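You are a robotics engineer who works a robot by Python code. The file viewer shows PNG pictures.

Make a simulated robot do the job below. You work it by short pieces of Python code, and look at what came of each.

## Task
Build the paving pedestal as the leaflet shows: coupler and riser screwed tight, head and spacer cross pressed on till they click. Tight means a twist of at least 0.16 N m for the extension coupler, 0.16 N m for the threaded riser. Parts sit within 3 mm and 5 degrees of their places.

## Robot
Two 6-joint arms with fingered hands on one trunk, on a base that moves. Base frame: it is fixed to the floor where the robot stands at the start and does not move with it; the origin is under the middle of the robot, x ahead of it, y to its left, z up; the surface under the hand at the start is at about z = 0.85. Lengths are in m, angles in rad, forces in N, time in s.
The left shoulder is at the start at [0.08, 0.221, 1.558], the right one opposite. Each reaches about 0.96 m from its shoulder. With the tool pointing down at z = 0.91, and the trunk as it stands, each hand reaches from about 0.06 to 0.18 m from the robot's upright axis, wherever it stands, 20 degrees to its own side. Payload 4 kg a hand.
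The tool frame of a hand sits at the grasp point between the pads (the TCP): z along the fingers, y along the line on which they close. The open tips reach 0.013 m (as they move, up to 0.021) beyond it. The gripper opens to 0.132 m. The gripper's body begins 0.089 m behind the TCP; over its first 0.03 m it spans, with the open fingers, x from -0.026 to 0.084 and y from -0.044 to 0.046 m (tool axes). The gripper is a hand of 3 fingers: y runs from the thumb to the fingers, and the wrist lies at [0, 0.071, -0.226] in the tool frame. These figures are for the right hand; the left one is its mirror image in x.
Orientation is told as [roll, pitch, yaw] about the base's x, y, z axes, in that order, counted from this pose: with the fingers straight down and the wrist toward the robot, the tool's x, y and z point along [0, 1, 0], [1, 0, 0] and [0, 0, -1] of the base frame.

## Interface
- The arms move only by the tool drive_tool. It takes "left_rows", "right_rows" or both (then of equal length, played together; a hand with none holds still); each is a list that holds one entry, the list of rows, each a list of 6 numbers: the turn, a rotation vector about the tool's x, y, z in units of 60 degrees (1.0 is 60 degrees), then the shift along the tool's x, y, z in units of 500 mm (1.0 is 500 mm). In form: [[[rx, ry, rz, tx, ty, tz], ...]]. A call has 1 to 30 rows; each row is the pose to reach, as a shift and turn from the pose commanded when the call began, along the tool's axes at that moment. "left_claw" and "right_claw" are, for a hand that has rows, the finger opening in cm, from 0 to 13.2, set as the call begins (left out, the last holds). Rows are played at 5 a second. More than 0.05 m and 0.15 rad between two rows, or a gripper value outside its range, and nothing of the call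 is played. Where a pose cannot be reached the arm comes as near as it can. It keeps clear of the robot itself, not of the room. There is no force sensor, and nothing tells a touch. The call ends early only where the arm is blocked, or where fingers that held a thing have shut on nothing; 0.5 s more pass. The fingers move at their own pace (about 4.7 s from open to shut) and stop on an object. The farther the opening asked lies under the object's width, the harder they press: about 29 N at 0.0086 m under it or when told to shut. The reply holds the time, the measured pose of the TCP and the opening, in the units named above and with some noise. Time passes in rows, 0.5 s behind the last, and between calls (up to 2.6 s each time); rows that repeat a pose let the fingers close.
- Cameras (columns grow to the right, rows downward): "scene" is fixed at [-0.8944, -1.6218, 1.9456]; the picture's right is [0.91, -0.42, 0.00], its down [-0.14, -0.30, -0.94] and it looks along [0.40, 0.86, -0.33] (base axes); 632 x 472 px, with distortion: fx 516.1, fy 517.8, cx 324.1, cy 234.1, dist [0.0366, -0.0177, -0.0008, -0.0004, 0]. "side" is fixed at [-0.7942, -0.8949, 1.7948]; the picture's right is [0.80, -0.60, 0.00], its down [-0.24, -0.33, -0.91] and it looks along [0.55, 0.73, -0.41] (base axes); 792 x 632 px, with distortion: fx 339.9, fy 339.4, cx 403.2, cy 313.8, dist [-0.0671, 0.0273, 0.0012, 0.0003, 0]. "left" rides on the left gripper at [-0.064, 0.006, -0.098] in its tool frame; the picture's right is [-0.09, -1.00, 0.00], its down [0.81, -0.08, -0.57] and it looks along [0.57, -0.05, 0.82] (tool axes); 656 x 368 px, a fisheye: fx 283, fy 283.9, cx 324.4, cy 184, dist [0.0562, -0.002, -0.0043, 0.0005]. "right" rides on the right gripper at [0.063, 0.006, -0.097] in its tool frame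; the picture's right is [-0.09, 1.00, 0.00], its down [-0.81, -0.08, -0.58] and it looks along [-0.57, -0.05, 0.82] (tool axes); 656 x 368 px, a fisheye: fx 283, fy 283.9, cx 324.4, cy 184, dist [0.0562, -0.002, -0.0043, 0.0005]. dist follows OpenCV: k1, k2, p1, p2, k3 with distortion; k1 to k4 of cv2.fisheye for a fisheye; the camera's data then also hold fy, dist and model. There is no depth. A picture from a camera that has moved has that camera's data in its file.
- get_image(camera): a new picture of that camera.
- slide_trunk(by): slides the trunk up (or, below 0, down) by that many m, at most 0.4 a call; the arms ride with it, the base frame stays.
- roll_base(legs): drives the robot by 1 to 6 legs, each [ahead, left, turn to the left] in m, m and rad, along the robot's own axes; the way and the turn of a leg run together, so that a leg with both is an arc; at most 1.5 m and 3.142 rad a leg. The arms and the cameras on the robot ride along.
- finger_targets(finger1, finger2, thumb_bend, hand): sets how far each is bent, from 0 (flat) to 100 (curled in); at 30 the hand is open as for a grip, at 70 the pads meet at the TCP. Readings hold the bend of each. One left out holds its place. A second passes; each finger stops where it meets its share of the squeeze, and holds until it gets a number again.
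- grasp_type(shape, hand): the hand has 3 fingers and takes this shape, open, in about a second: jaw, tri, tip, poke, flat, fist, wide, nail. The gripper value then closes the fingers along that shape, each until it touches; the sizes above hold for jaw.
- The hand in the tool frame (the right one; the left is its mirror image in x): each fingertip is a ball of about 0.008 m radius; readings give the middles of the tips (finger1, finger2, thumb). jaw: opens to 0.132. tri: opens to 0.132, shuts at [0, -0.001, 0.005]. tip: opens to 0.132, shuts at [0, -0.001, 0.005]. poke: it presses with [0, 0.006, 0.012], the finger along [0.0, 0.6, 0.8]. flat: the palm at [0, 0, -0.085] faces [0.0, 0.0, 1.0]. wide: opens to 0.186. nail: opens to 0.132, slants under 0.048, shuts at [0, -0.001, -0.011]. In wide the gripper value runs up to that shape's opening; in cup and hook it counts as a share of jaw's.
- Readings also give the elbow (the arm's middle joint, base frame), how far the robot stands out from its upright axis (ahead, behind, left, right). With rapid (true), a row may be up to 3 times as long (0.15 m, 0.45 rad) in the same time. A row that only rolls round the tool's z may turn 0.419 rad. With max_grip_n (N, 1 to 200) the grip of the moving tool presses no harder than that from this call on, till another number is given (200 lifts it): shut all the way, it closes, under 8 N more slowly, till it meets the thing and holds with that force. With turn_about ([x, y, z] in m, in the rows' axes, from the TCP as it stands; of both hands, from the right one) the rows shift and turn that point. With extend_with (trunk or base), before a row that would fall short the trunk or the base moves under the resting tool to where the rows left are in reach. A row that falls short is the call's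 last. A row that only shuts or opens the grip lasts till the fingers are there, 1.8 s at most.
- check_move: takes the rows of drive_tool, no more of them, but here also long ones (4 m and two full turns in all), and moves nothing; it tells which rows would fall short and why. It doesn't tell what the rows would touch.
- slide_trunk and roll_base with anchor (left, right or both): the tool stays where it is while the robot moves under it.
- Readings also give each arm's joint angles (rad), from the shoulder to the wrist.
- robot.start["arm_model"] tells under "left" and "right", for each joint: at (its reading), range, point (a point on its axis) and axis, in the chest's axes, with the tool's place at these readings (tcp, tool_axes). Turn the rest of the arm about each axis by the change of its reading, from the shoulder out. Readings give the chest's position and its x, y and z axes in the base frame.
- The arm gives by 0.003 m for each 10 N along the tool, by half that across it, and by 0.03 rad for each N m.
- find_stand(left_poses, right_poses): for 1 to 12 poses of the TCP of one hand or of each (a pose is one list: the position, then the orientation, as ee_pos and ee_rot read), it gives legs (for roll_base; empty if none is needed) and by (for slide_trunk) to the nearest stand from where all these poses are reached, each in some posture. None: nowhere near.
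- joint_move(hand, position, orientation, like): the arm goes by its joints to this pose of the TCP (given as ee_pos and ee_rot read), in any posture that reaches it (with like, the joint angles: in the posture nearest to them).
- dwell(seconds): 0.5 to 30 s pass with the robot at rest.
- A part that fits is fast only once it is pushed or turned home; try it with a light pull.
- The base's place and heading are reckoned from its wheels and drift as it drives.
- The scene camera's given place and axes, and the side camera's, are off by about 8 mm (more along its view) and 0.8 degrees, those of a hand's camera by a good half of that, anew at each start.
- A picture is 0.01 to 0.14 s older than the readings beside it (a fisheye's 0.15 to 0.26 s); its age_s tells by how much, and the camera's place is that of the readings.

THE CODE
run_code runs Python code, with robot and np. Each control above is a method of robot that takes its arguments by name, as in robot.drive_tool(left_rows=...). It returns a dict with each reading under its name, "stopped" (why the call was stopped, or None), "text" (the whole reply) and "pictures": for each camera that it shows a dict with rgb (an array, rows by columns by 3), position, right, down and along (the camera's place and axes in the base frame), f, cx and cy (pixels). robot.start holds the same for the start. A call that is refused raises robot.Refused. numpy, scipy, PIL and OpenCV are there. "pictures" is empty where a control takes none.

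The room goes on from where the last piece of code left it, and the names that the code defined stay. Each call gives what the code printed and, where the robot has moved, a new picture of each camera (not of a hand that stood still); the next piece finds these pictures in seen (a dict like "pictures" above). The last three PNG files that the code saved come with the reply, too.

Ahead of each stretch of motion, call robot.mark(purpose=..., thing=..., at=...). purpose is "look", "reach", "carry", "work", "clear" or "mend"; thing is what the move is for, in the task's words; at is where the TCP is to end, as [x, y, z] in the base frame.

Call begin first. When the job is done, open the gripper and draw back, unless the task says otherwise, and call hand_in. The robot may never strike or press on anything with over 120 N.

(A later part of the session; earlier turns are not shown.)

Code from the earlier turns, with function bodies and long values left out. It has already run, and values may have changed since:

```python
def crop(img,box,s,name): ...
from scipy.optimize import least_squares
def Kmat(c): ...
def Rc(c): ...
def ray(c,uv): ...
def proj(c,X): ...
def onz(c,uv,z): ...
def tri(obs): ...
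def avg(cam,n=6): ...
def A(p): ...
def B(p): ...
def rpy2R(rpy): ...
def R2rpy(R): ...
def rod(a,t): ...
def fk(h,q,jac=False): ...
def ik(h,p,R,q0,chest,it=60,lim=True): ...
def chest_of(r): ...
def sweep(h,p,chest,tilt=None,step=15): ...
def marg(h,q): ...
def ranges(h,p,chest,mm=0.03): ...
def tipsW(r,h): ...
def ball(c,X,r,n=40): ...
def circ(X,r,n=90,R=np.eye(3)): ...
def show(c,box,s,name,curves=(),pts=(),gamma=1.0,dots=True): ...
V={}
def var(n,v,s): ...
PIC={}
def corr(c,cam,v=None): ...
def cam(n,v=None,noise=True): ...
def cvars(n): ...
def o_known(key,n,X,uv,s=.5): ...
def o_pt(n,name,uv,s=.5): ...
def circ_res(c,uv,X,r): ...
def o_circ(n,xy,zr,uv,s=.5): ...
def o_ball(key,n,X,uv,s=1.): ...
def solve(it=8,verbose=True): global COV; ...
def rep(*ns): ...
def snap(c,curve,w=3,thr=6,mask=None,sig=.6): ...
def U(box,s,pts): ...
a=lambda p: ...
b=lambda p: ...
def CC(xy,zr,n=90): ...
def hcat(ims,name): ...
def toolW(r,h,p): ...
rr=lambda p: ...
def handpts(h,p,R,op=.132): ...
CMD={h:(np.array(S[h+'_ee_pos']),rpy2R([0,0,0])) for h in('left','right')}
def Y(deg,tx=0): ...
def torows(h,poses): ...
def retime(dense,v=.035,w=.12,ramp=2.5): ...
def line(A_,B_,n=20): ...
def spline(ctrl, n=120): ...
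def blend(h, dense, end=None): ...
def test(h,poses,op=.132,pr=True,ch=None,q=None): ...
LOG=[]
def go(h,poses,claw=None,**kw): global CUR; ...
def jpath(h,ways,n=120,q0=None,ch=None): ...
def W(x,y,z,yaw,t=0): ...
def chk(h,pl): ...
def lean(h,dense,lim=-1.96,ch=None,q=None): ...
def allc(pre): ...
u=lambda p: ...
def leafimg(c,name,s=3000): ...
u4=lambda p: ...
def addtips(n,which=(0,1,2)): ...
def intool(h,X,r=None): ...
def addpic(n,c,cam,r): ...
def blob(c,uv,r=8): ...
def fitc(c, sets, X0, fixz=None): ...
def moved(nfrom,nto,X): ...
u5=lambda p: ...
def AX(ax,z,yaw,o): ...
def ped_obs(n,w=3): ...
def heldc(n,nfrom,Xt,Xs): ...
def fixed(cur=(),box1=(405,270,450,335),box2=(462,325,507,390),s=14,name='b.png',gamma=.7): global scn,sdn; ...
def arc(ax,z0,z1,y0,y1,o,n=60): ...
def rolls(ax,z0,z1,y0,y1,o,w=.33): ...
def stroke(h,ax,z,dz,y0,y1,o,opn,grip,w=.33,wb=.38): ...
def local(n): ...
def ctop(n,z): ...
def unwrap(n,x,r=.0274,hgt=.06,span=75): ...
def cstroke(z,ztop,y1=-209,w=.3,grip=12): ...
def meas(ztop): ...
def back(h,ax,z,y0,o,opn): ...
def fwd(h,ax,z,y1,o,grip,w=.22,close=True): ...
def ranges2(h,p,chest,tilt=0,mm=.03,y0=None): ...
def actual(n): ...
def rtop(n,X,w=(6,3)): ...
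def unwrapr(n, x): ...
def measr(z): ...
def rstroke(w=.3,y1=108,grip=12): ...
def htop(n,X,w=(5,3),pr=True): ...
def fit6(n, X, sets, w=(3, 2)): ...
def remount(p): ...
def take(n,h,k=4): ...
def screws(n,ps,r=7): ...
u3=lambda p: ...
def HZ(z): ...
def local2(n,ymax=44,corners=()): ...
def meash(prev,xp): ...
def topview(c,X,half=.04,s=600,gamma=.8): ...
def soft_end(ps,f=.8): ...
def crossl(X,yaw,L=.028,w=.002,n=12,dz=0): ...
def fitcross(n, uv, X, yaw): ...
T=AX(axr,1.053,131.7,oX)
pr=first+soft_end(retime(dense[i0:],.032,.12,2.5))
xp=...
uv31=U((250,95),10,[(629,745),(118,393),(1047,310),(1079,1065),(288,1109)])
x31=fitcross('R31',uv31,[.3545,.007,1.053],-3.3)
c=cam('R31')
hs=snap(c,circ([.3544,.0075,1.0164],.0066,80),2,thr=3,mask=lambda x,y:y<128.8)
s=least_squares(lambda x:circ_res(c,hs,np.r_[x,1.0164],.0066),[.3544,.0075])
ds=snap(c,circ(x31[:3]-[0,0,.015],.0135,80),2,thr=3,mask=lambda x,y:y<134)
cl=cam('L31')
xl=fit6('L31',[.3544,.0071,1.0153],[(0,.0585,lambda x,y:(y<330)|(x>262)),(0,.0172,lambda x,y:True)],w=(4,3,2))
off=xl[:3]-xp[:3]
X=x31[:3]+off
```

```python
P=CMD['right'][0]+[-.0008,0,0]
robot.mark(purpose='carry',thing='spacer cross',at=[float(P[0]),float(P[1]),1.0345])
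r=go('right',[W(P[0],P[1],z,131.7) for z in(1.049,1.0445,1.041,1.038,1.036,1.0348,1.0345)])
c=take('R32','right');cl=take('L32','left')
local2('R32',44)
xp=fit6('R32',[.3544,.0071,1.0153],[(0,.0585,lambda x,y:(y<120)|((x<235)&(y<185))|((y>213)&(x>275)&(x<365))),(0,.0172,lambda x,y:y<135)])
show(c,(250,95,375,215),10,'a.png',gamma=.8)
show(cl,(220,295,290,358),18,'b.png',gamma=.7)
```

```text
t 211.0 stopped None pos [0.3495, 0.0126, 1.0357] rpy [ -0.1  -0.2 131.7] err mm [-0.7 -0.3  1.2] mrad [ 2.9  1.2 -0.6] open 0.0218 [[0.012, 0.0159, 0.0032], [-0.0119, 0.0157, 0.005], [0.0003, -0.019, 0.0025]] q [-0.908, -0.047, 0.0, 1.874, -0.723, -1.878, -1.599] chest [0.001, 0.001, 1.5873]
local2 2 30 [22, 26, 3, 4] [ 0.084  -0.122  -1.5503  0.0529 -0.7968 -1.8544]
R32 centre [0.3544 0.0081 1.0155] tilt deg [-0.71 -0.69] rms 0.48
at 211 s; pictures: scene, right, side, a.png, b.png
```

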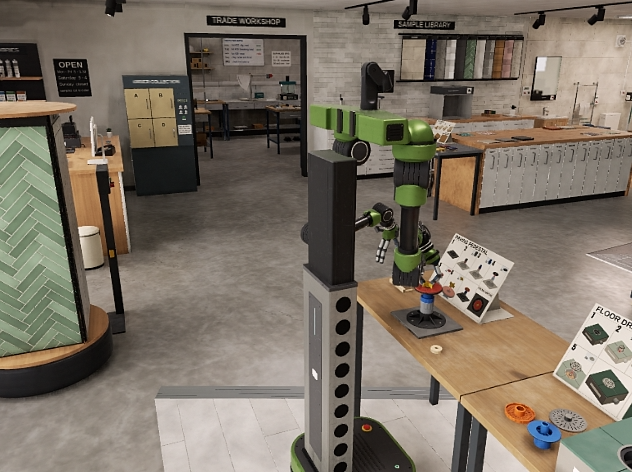

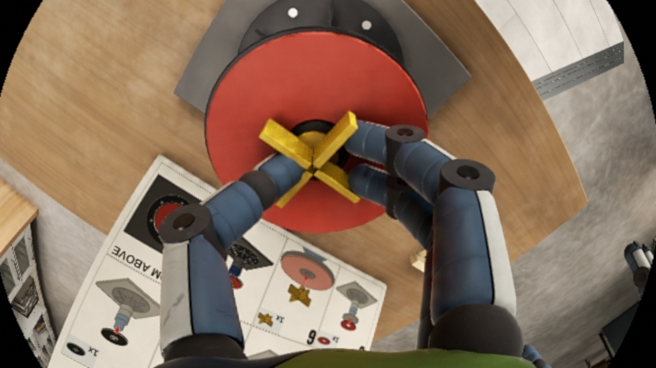

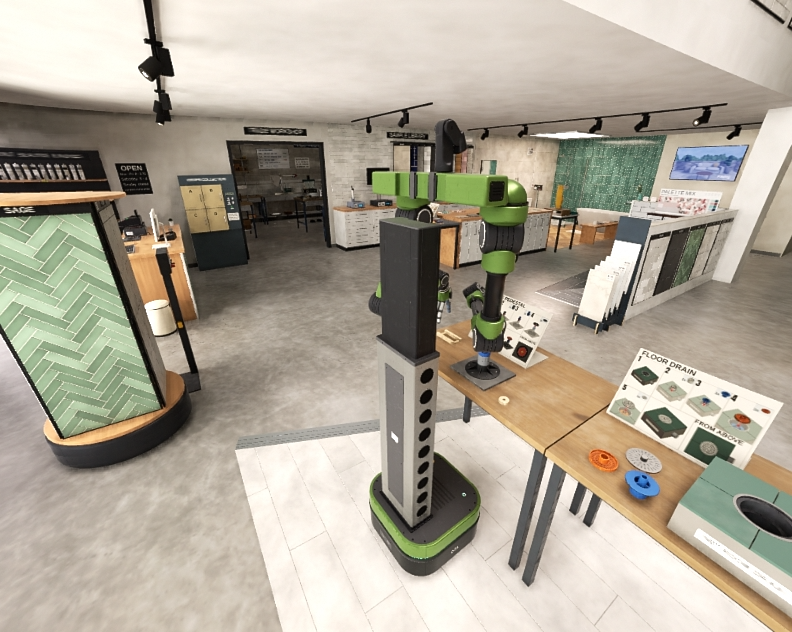

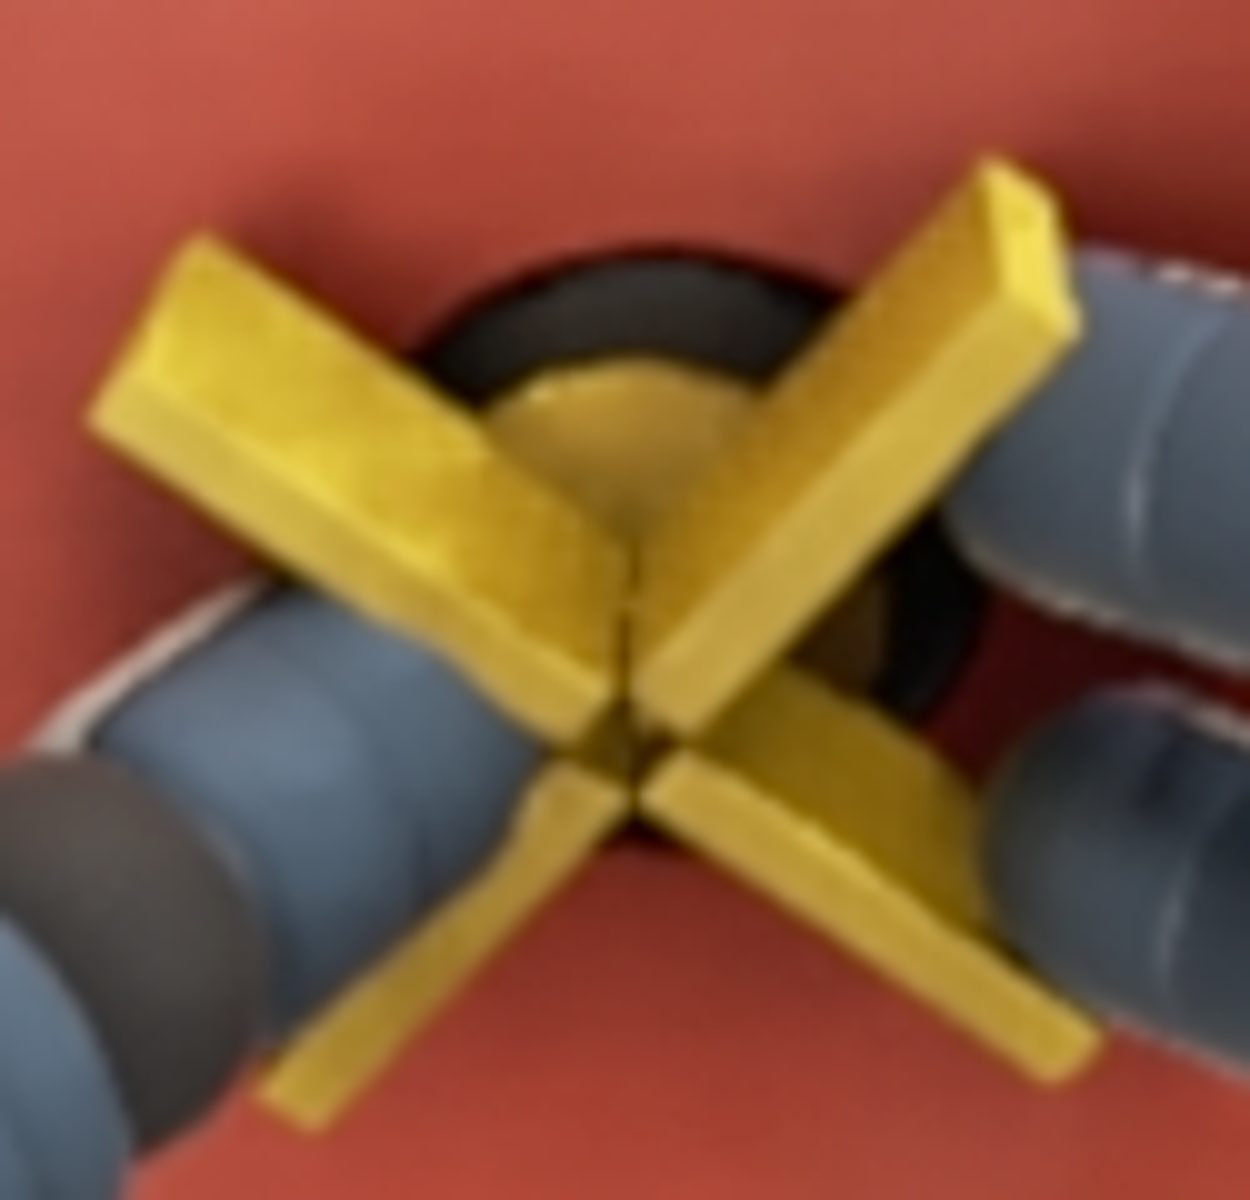

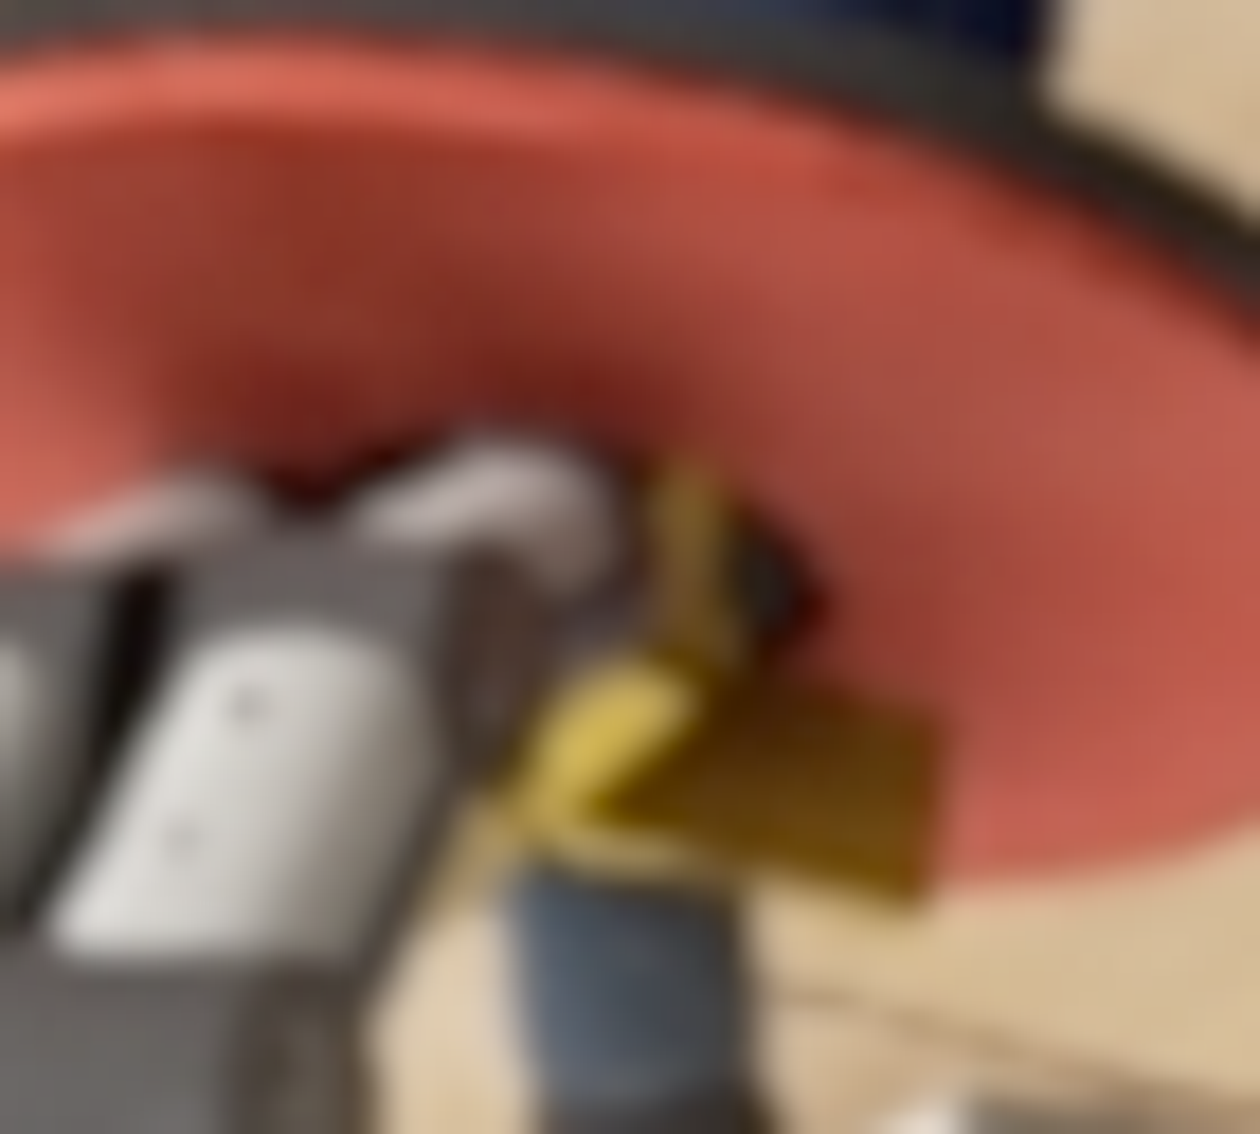

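```python
uv32=U((250,95),10,[(626,751),(114,397),(1044,313),(1077,1069),(286,1114)])
x32=fitcross('R32',uv32,[.3545,.007,1.035],-3.3)
print(actual('R32')[0]-CMD['right'][0],actual('R31')[0]-LOG[-2][1][0])
for a_,b_ in[('pL','pN'),('pN','pR'),('pR','pF'),('pF','pL')]:
    d=V[b_]-V[a_];print(np.degrees(np.arctan2(d[1],d[0])))
c=cam('R32')
show(c,(40,140,420,368),4,'a.png',gamma=.9)
print([k for k in PIC])
```

```text
R32 cross [0.3547 0.0065 1.0353] yaw -3.15 tilt [1.3 0.8] rms 0.27
[-0.0006 -0.0004 -0.0004] [-0.0009  0.0001 -0.0012]
-92.89282493173641
-3.4807230019456115
87.06827434282638
176.38995777945632
['sc0', 'sd0', 'L0', 'R0', 'L1', 'L2', 'L3', 'sc1', 'sd1', 'L4', 'L5', 'L6', 'L7', 'L8', 'L9', 'L10', 'L11', 'L12', 'L13', 'L14', 'L15', 'L16', 'L17', 'L18', 'L19', 'L20', 'L21', 'L22', 'R1', 'R2', 'R3', 'L23', 'R4', 'R5', 'R6', 'R7', 'R8', 'R9', 'R10', 'R11', 'R12', 'R13', 'R14', 'R15', 'R16', 'R17', 'R18', 'R19', 'R20', 'R21', 'R22', 'R23', 'R24', 'R25', 'R26', 'R27', 'L24', 'L25', 'L26', 'L27', 'L28', 'L29', 'L30', 'R28', 'R29', 'R30', 'R31', 'L31', 'R32', 'L32']
at 211 s; pictures: a.png
```

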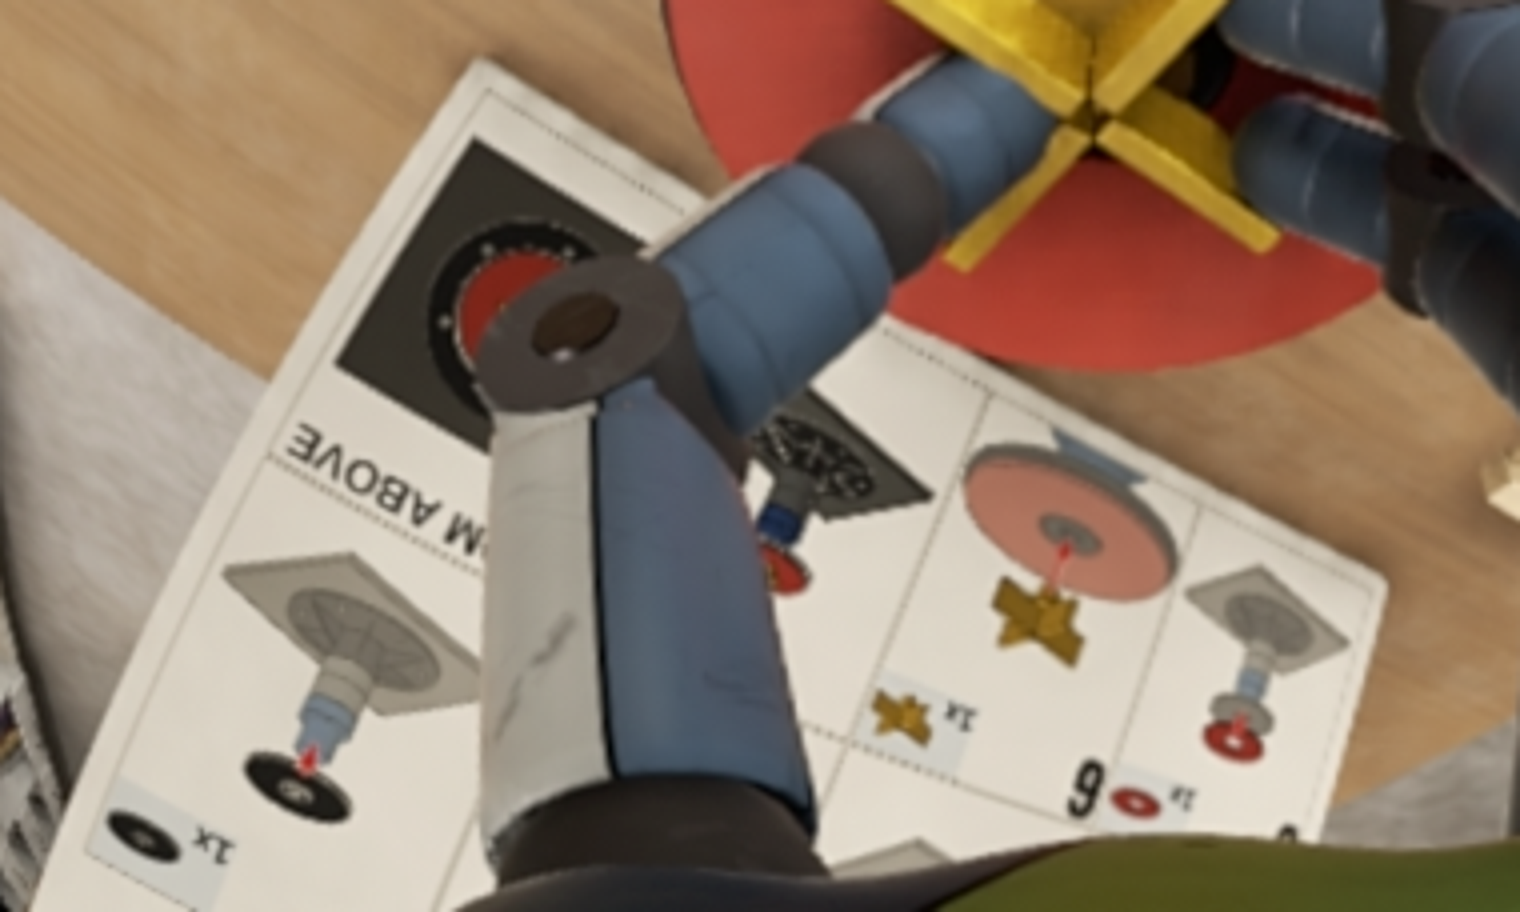

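```python
robot.mark(purpose='work',thing='spacer cross',at=[float(P[0]),float(P[1]),1.031])
r=go('right',[W(P[0],P[1],z,131.7) for z in(1.0338,1.0325,1.031,1.0295,1.028,1.0272,1.027)],max_grip_n=22)
c=take('R33','right');cl=take('L33','left')
local2('R33',44)
mk=[(0,.0585,lambda x,y:(y<120)|((x<235)&(y<185))|((y>213)&(x>275)&(x<365))),(0,.0172,lambda x,y:y<135)]
xp=fit6('R33',[.3544,.0071,1.0153],mk)
print(actual('R33')[0],actual('R33')[0]-CMD['right'][0])
show(c,(250,95,375,215),10,'a.png',gamma=.8)
show(cl,(220,295,290,358),18,'b.png',gamma=.7)
```

```text
t 212.5 stopped None pos [0.3501, 0.0128, 1.0328] rpy [ -0.2  -0.2 131.8] err mm [-0.1 -0.1  5.8] mrad [ 4.9 -1.   2.4] open 0.0221 [[0.012, 0.0159, 0.0032], [-0.0116, 0.016, 0.004], [0.0003, -0.019, 0.0025]] q [-0.908, -0.049, 0.0, 1.864, -0.719, -1.868, -1.592] chest [0.0004, 0.0007, 1.5875]
local2 2 28 [22, 26, 3, 4] [-0.7763  0.0668 -2.5703  0.3363  0.0335 -3.0413]
R33 centre [0.3542 0.0079 1.0161] tilt deg [-0.74 -0.25] rms 0.58
[0.3493 0.0129 1.0302] [-0.0009 -0.      0.0032]
at 213 s; pictures: scene, right, side, a.png, b.png
```

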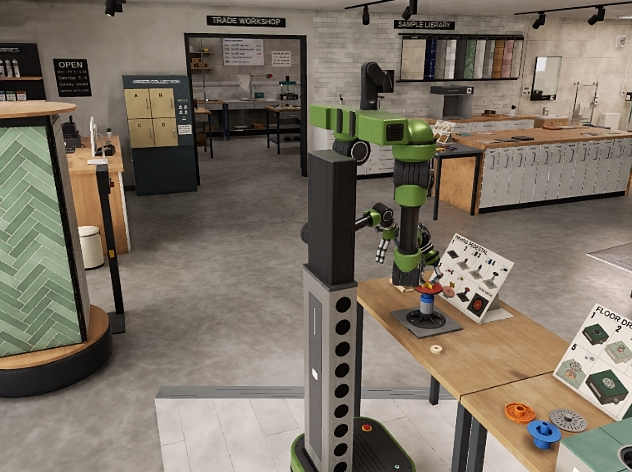

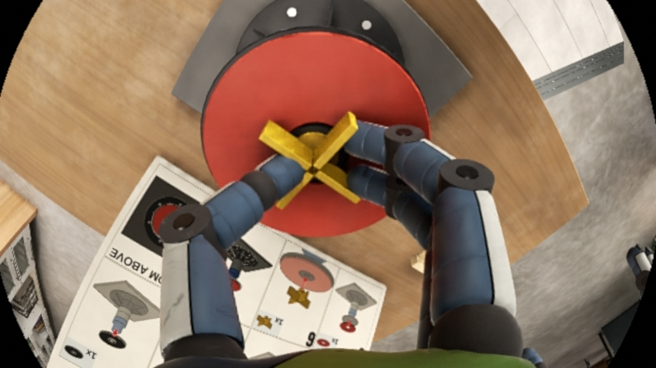

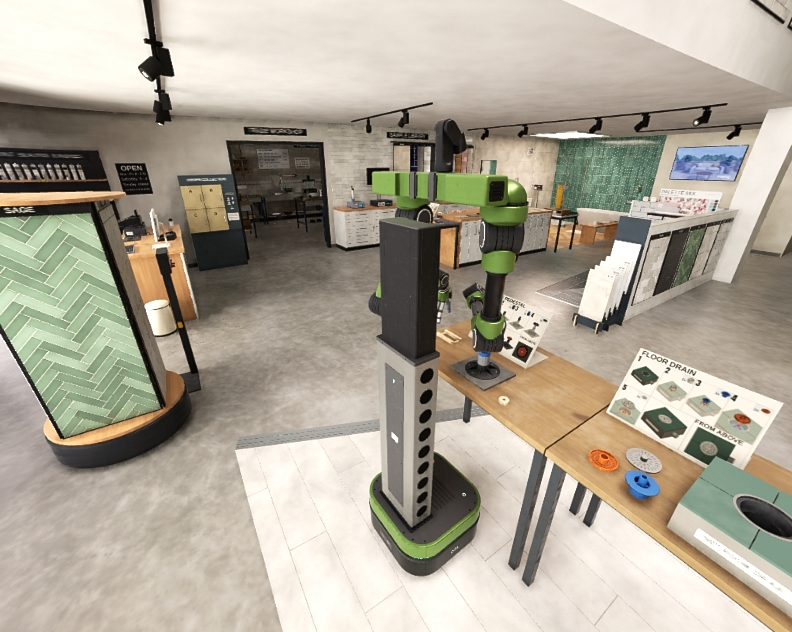

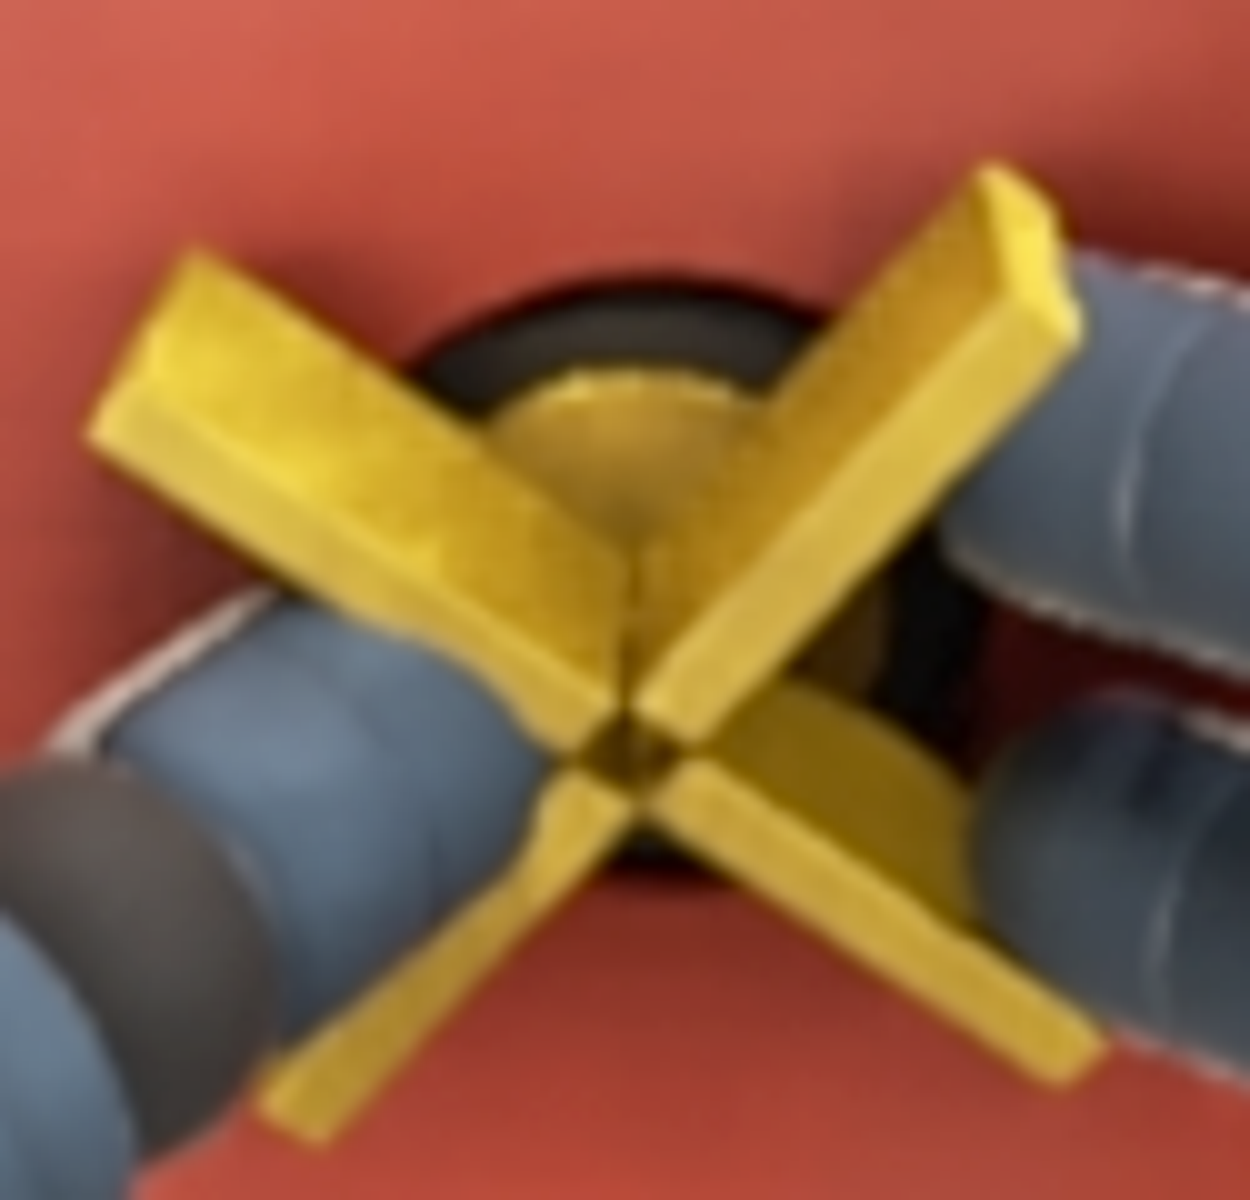

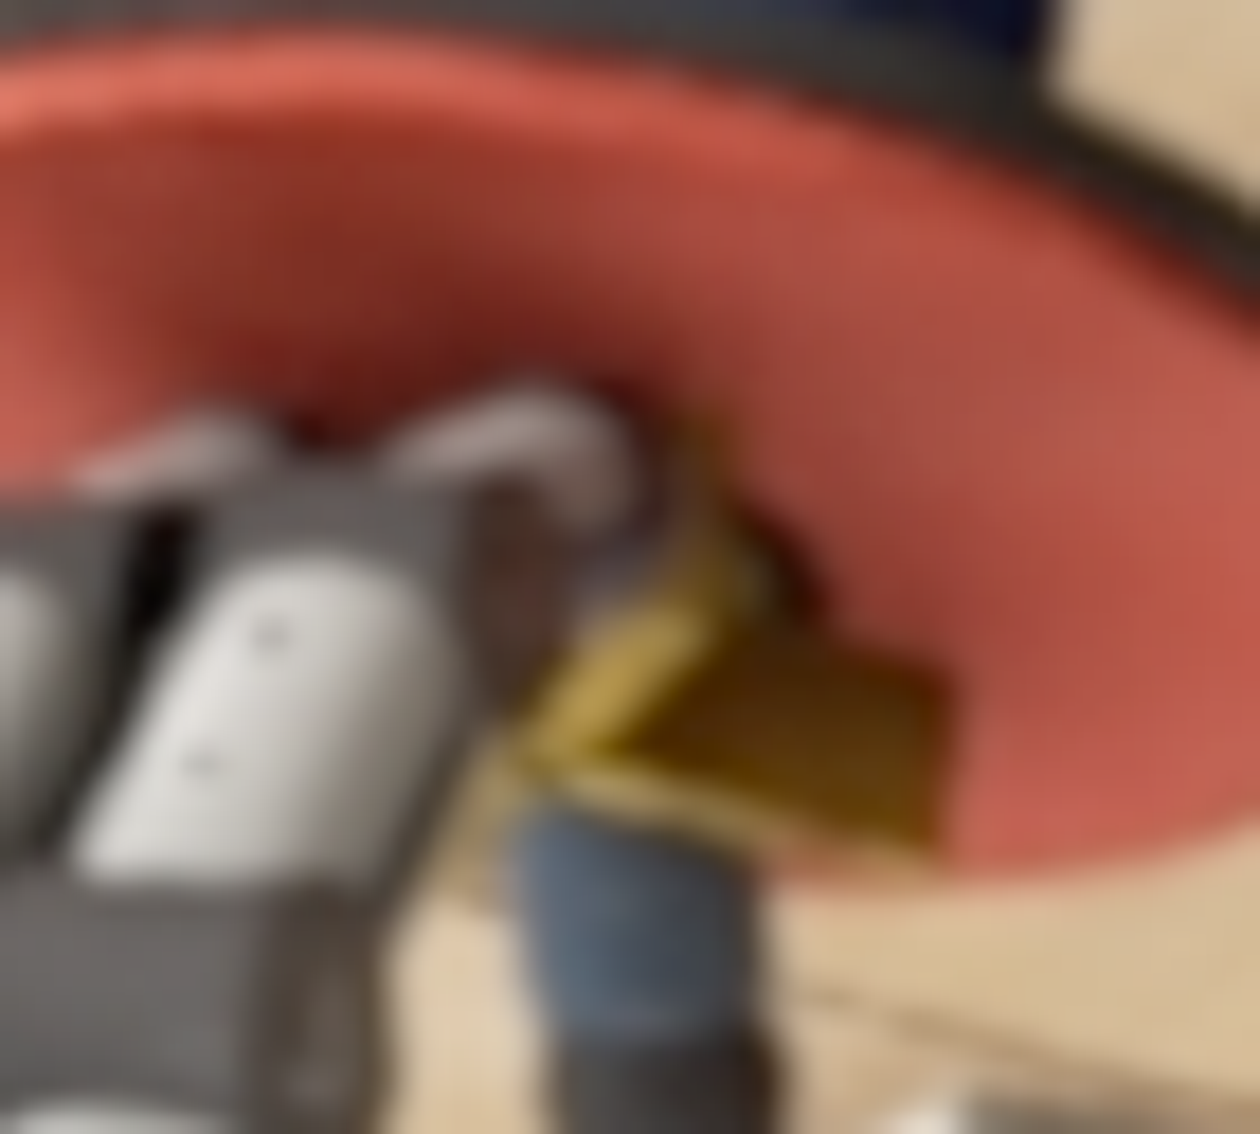

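```python
uv33=U((250,95),10,[(631,762),(112,415),(1046,319),(1086,1074),(288,1127)])
x33=fitcross('R33',uv33,[.3545,.007,1.032],-3.3);print('over pad',x33[:3]-xp[:3])
r=go('right',[W(P[0],P[1],z,131.7) for z in(1.0252,1.0238,1.0235)])
c=take('R34','right');cl=take('L34','left')
local2('R34',44)
xp=fit6('R34',[.3544,.0071,1.0153],mk)
print(actual('R34')[0],actual('R34')[0]-CMD['right'][0])
show(c,(250,95,375,215),10,'a.png',gamma=.8)
show(cl,(220,295,290,358),18,'b.png',gamma=.7)
```

```text
R33 cross [0.3544 0.0071 1.0322] yaw -2.67 tilt [0.6 0.6] rms 0.42
over pad [ 0.0002 -0.0008  0.0161]
t 213.2 stopped None pos [0.3501, 0.0128, 1.0327] rpy [ -0.3  -0.1 131.8] err mm [-0.1 -0.1  9.2] mrad [ 4.7 -3.8  2.4] open 0.0222 [[0.012, 0.0159, 0.0032], [-0.0116, 0.016, 0.004], [0.0003, -0.019, 0.0025]] q [-0.906, -0.047, 0.0, 1.861, -0.721, -1.866, -1.592] chest [0.0008, 0.0003, 1.5881]
local2 2 28 [22, 25, 3, 4] [-0.904   0.199  -2.4499  0.4022  0.1213 -3.1623]
R34 centre [0.3541 0.008  1.0163] tilt deg [-0.79 -0.16] rms 0.65
[0.3492 0.013  1.0303] [-0.001   0.0001  0.0068]
at 213 s; pictures: scene, side, a.png, b.png
```

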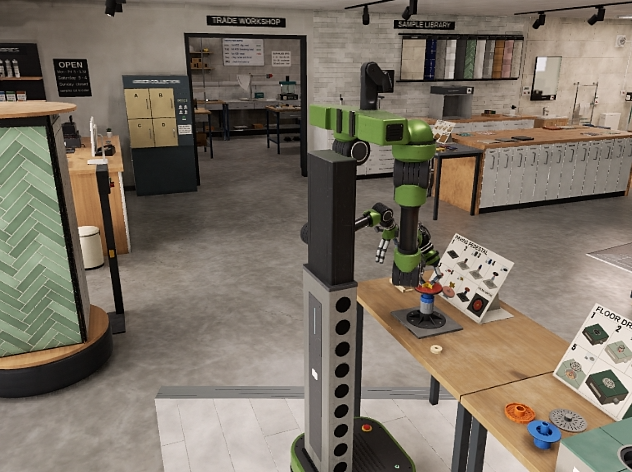

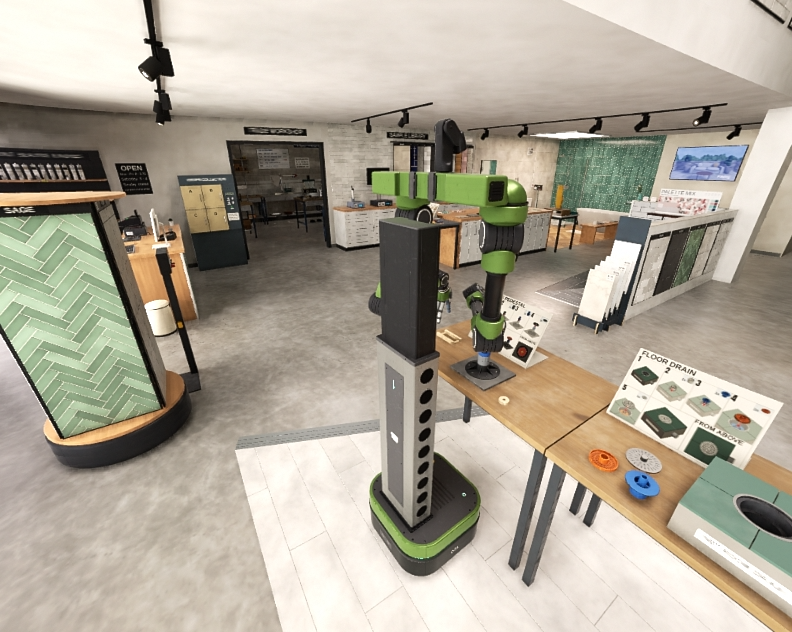

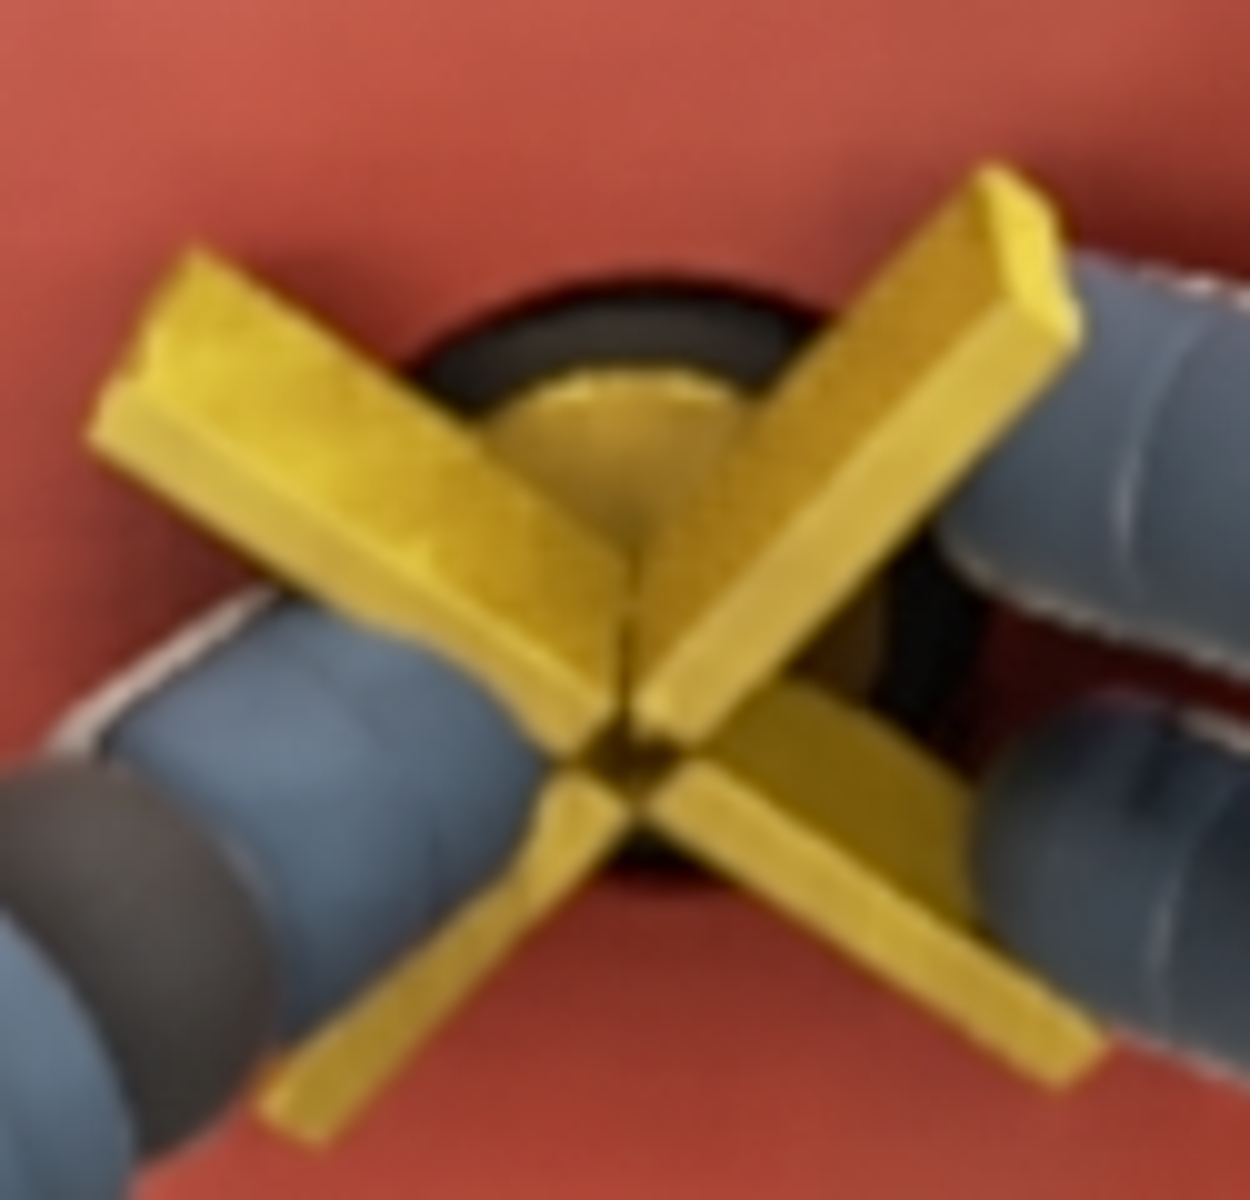

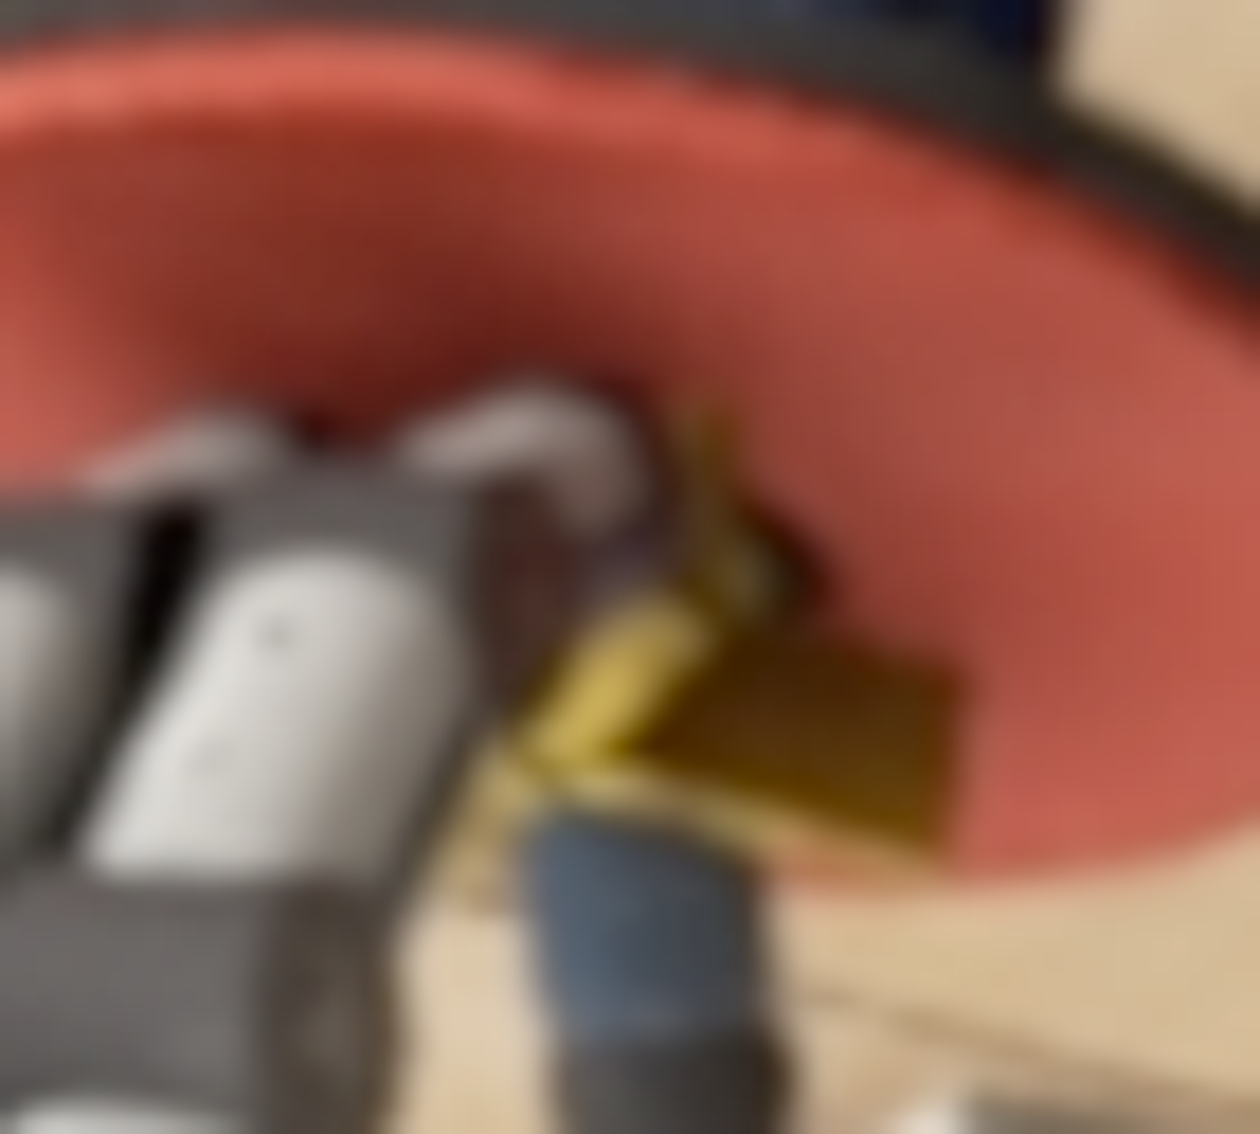

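```python
robot.mark(purpose='work',thing='spacer cross',at=[float(P[0]),float(P[1]),1.0335])
r=go('right',[W(P[0],P[1],z,131.7) for z in(1.028,1.0318,1.0332,1.0335)])
c=take('R35','right');cl=take('L35','left')
local2('R35',44)
xp=fit6('R35',[.3544,.0071,1.0153],mk)
print(actual('R35')[0],actual('R35')[0]-CMD['right'][0])
show(c,(250,95,375,215),10,'a.png',gamma=.8)
show(cl,(220,295,290,358),18,'b.png',gamma=.7)
```

```text
t 214.3 stopped None pos [0.3506, 0.013, 1.0319] rpy [  0.   -0.2 131.7] err mm [ 0.4  0.1 -1.6] mrad [ 3.   2.7 -0.6] open 0.0214 [[0.012, 0.0159, 0.0032], [-0.0117, 0.0157, 0.0051], [0.0003, -0.019, 0.0025]] q [-0.909, -0.049, 0.0, 1.866, -0.721, -1.873, -1.593] chest [0.0012, 0.0002, 1.5876]
local2 2 28 [22, 26, 3, 4] [-0.904  -0.1436 -1.5411 -0.0933  0.0363 -1.46  ]
R35 centre [0.3545 0.0078 1.0161] tilt deg [-0.64  0.06] rms 0.56
[0.3497 0.0129 1.0304] [-0.0005 -0.     -0.0031]
at 214 s; pictures: scene, side, a.png, b.png
```

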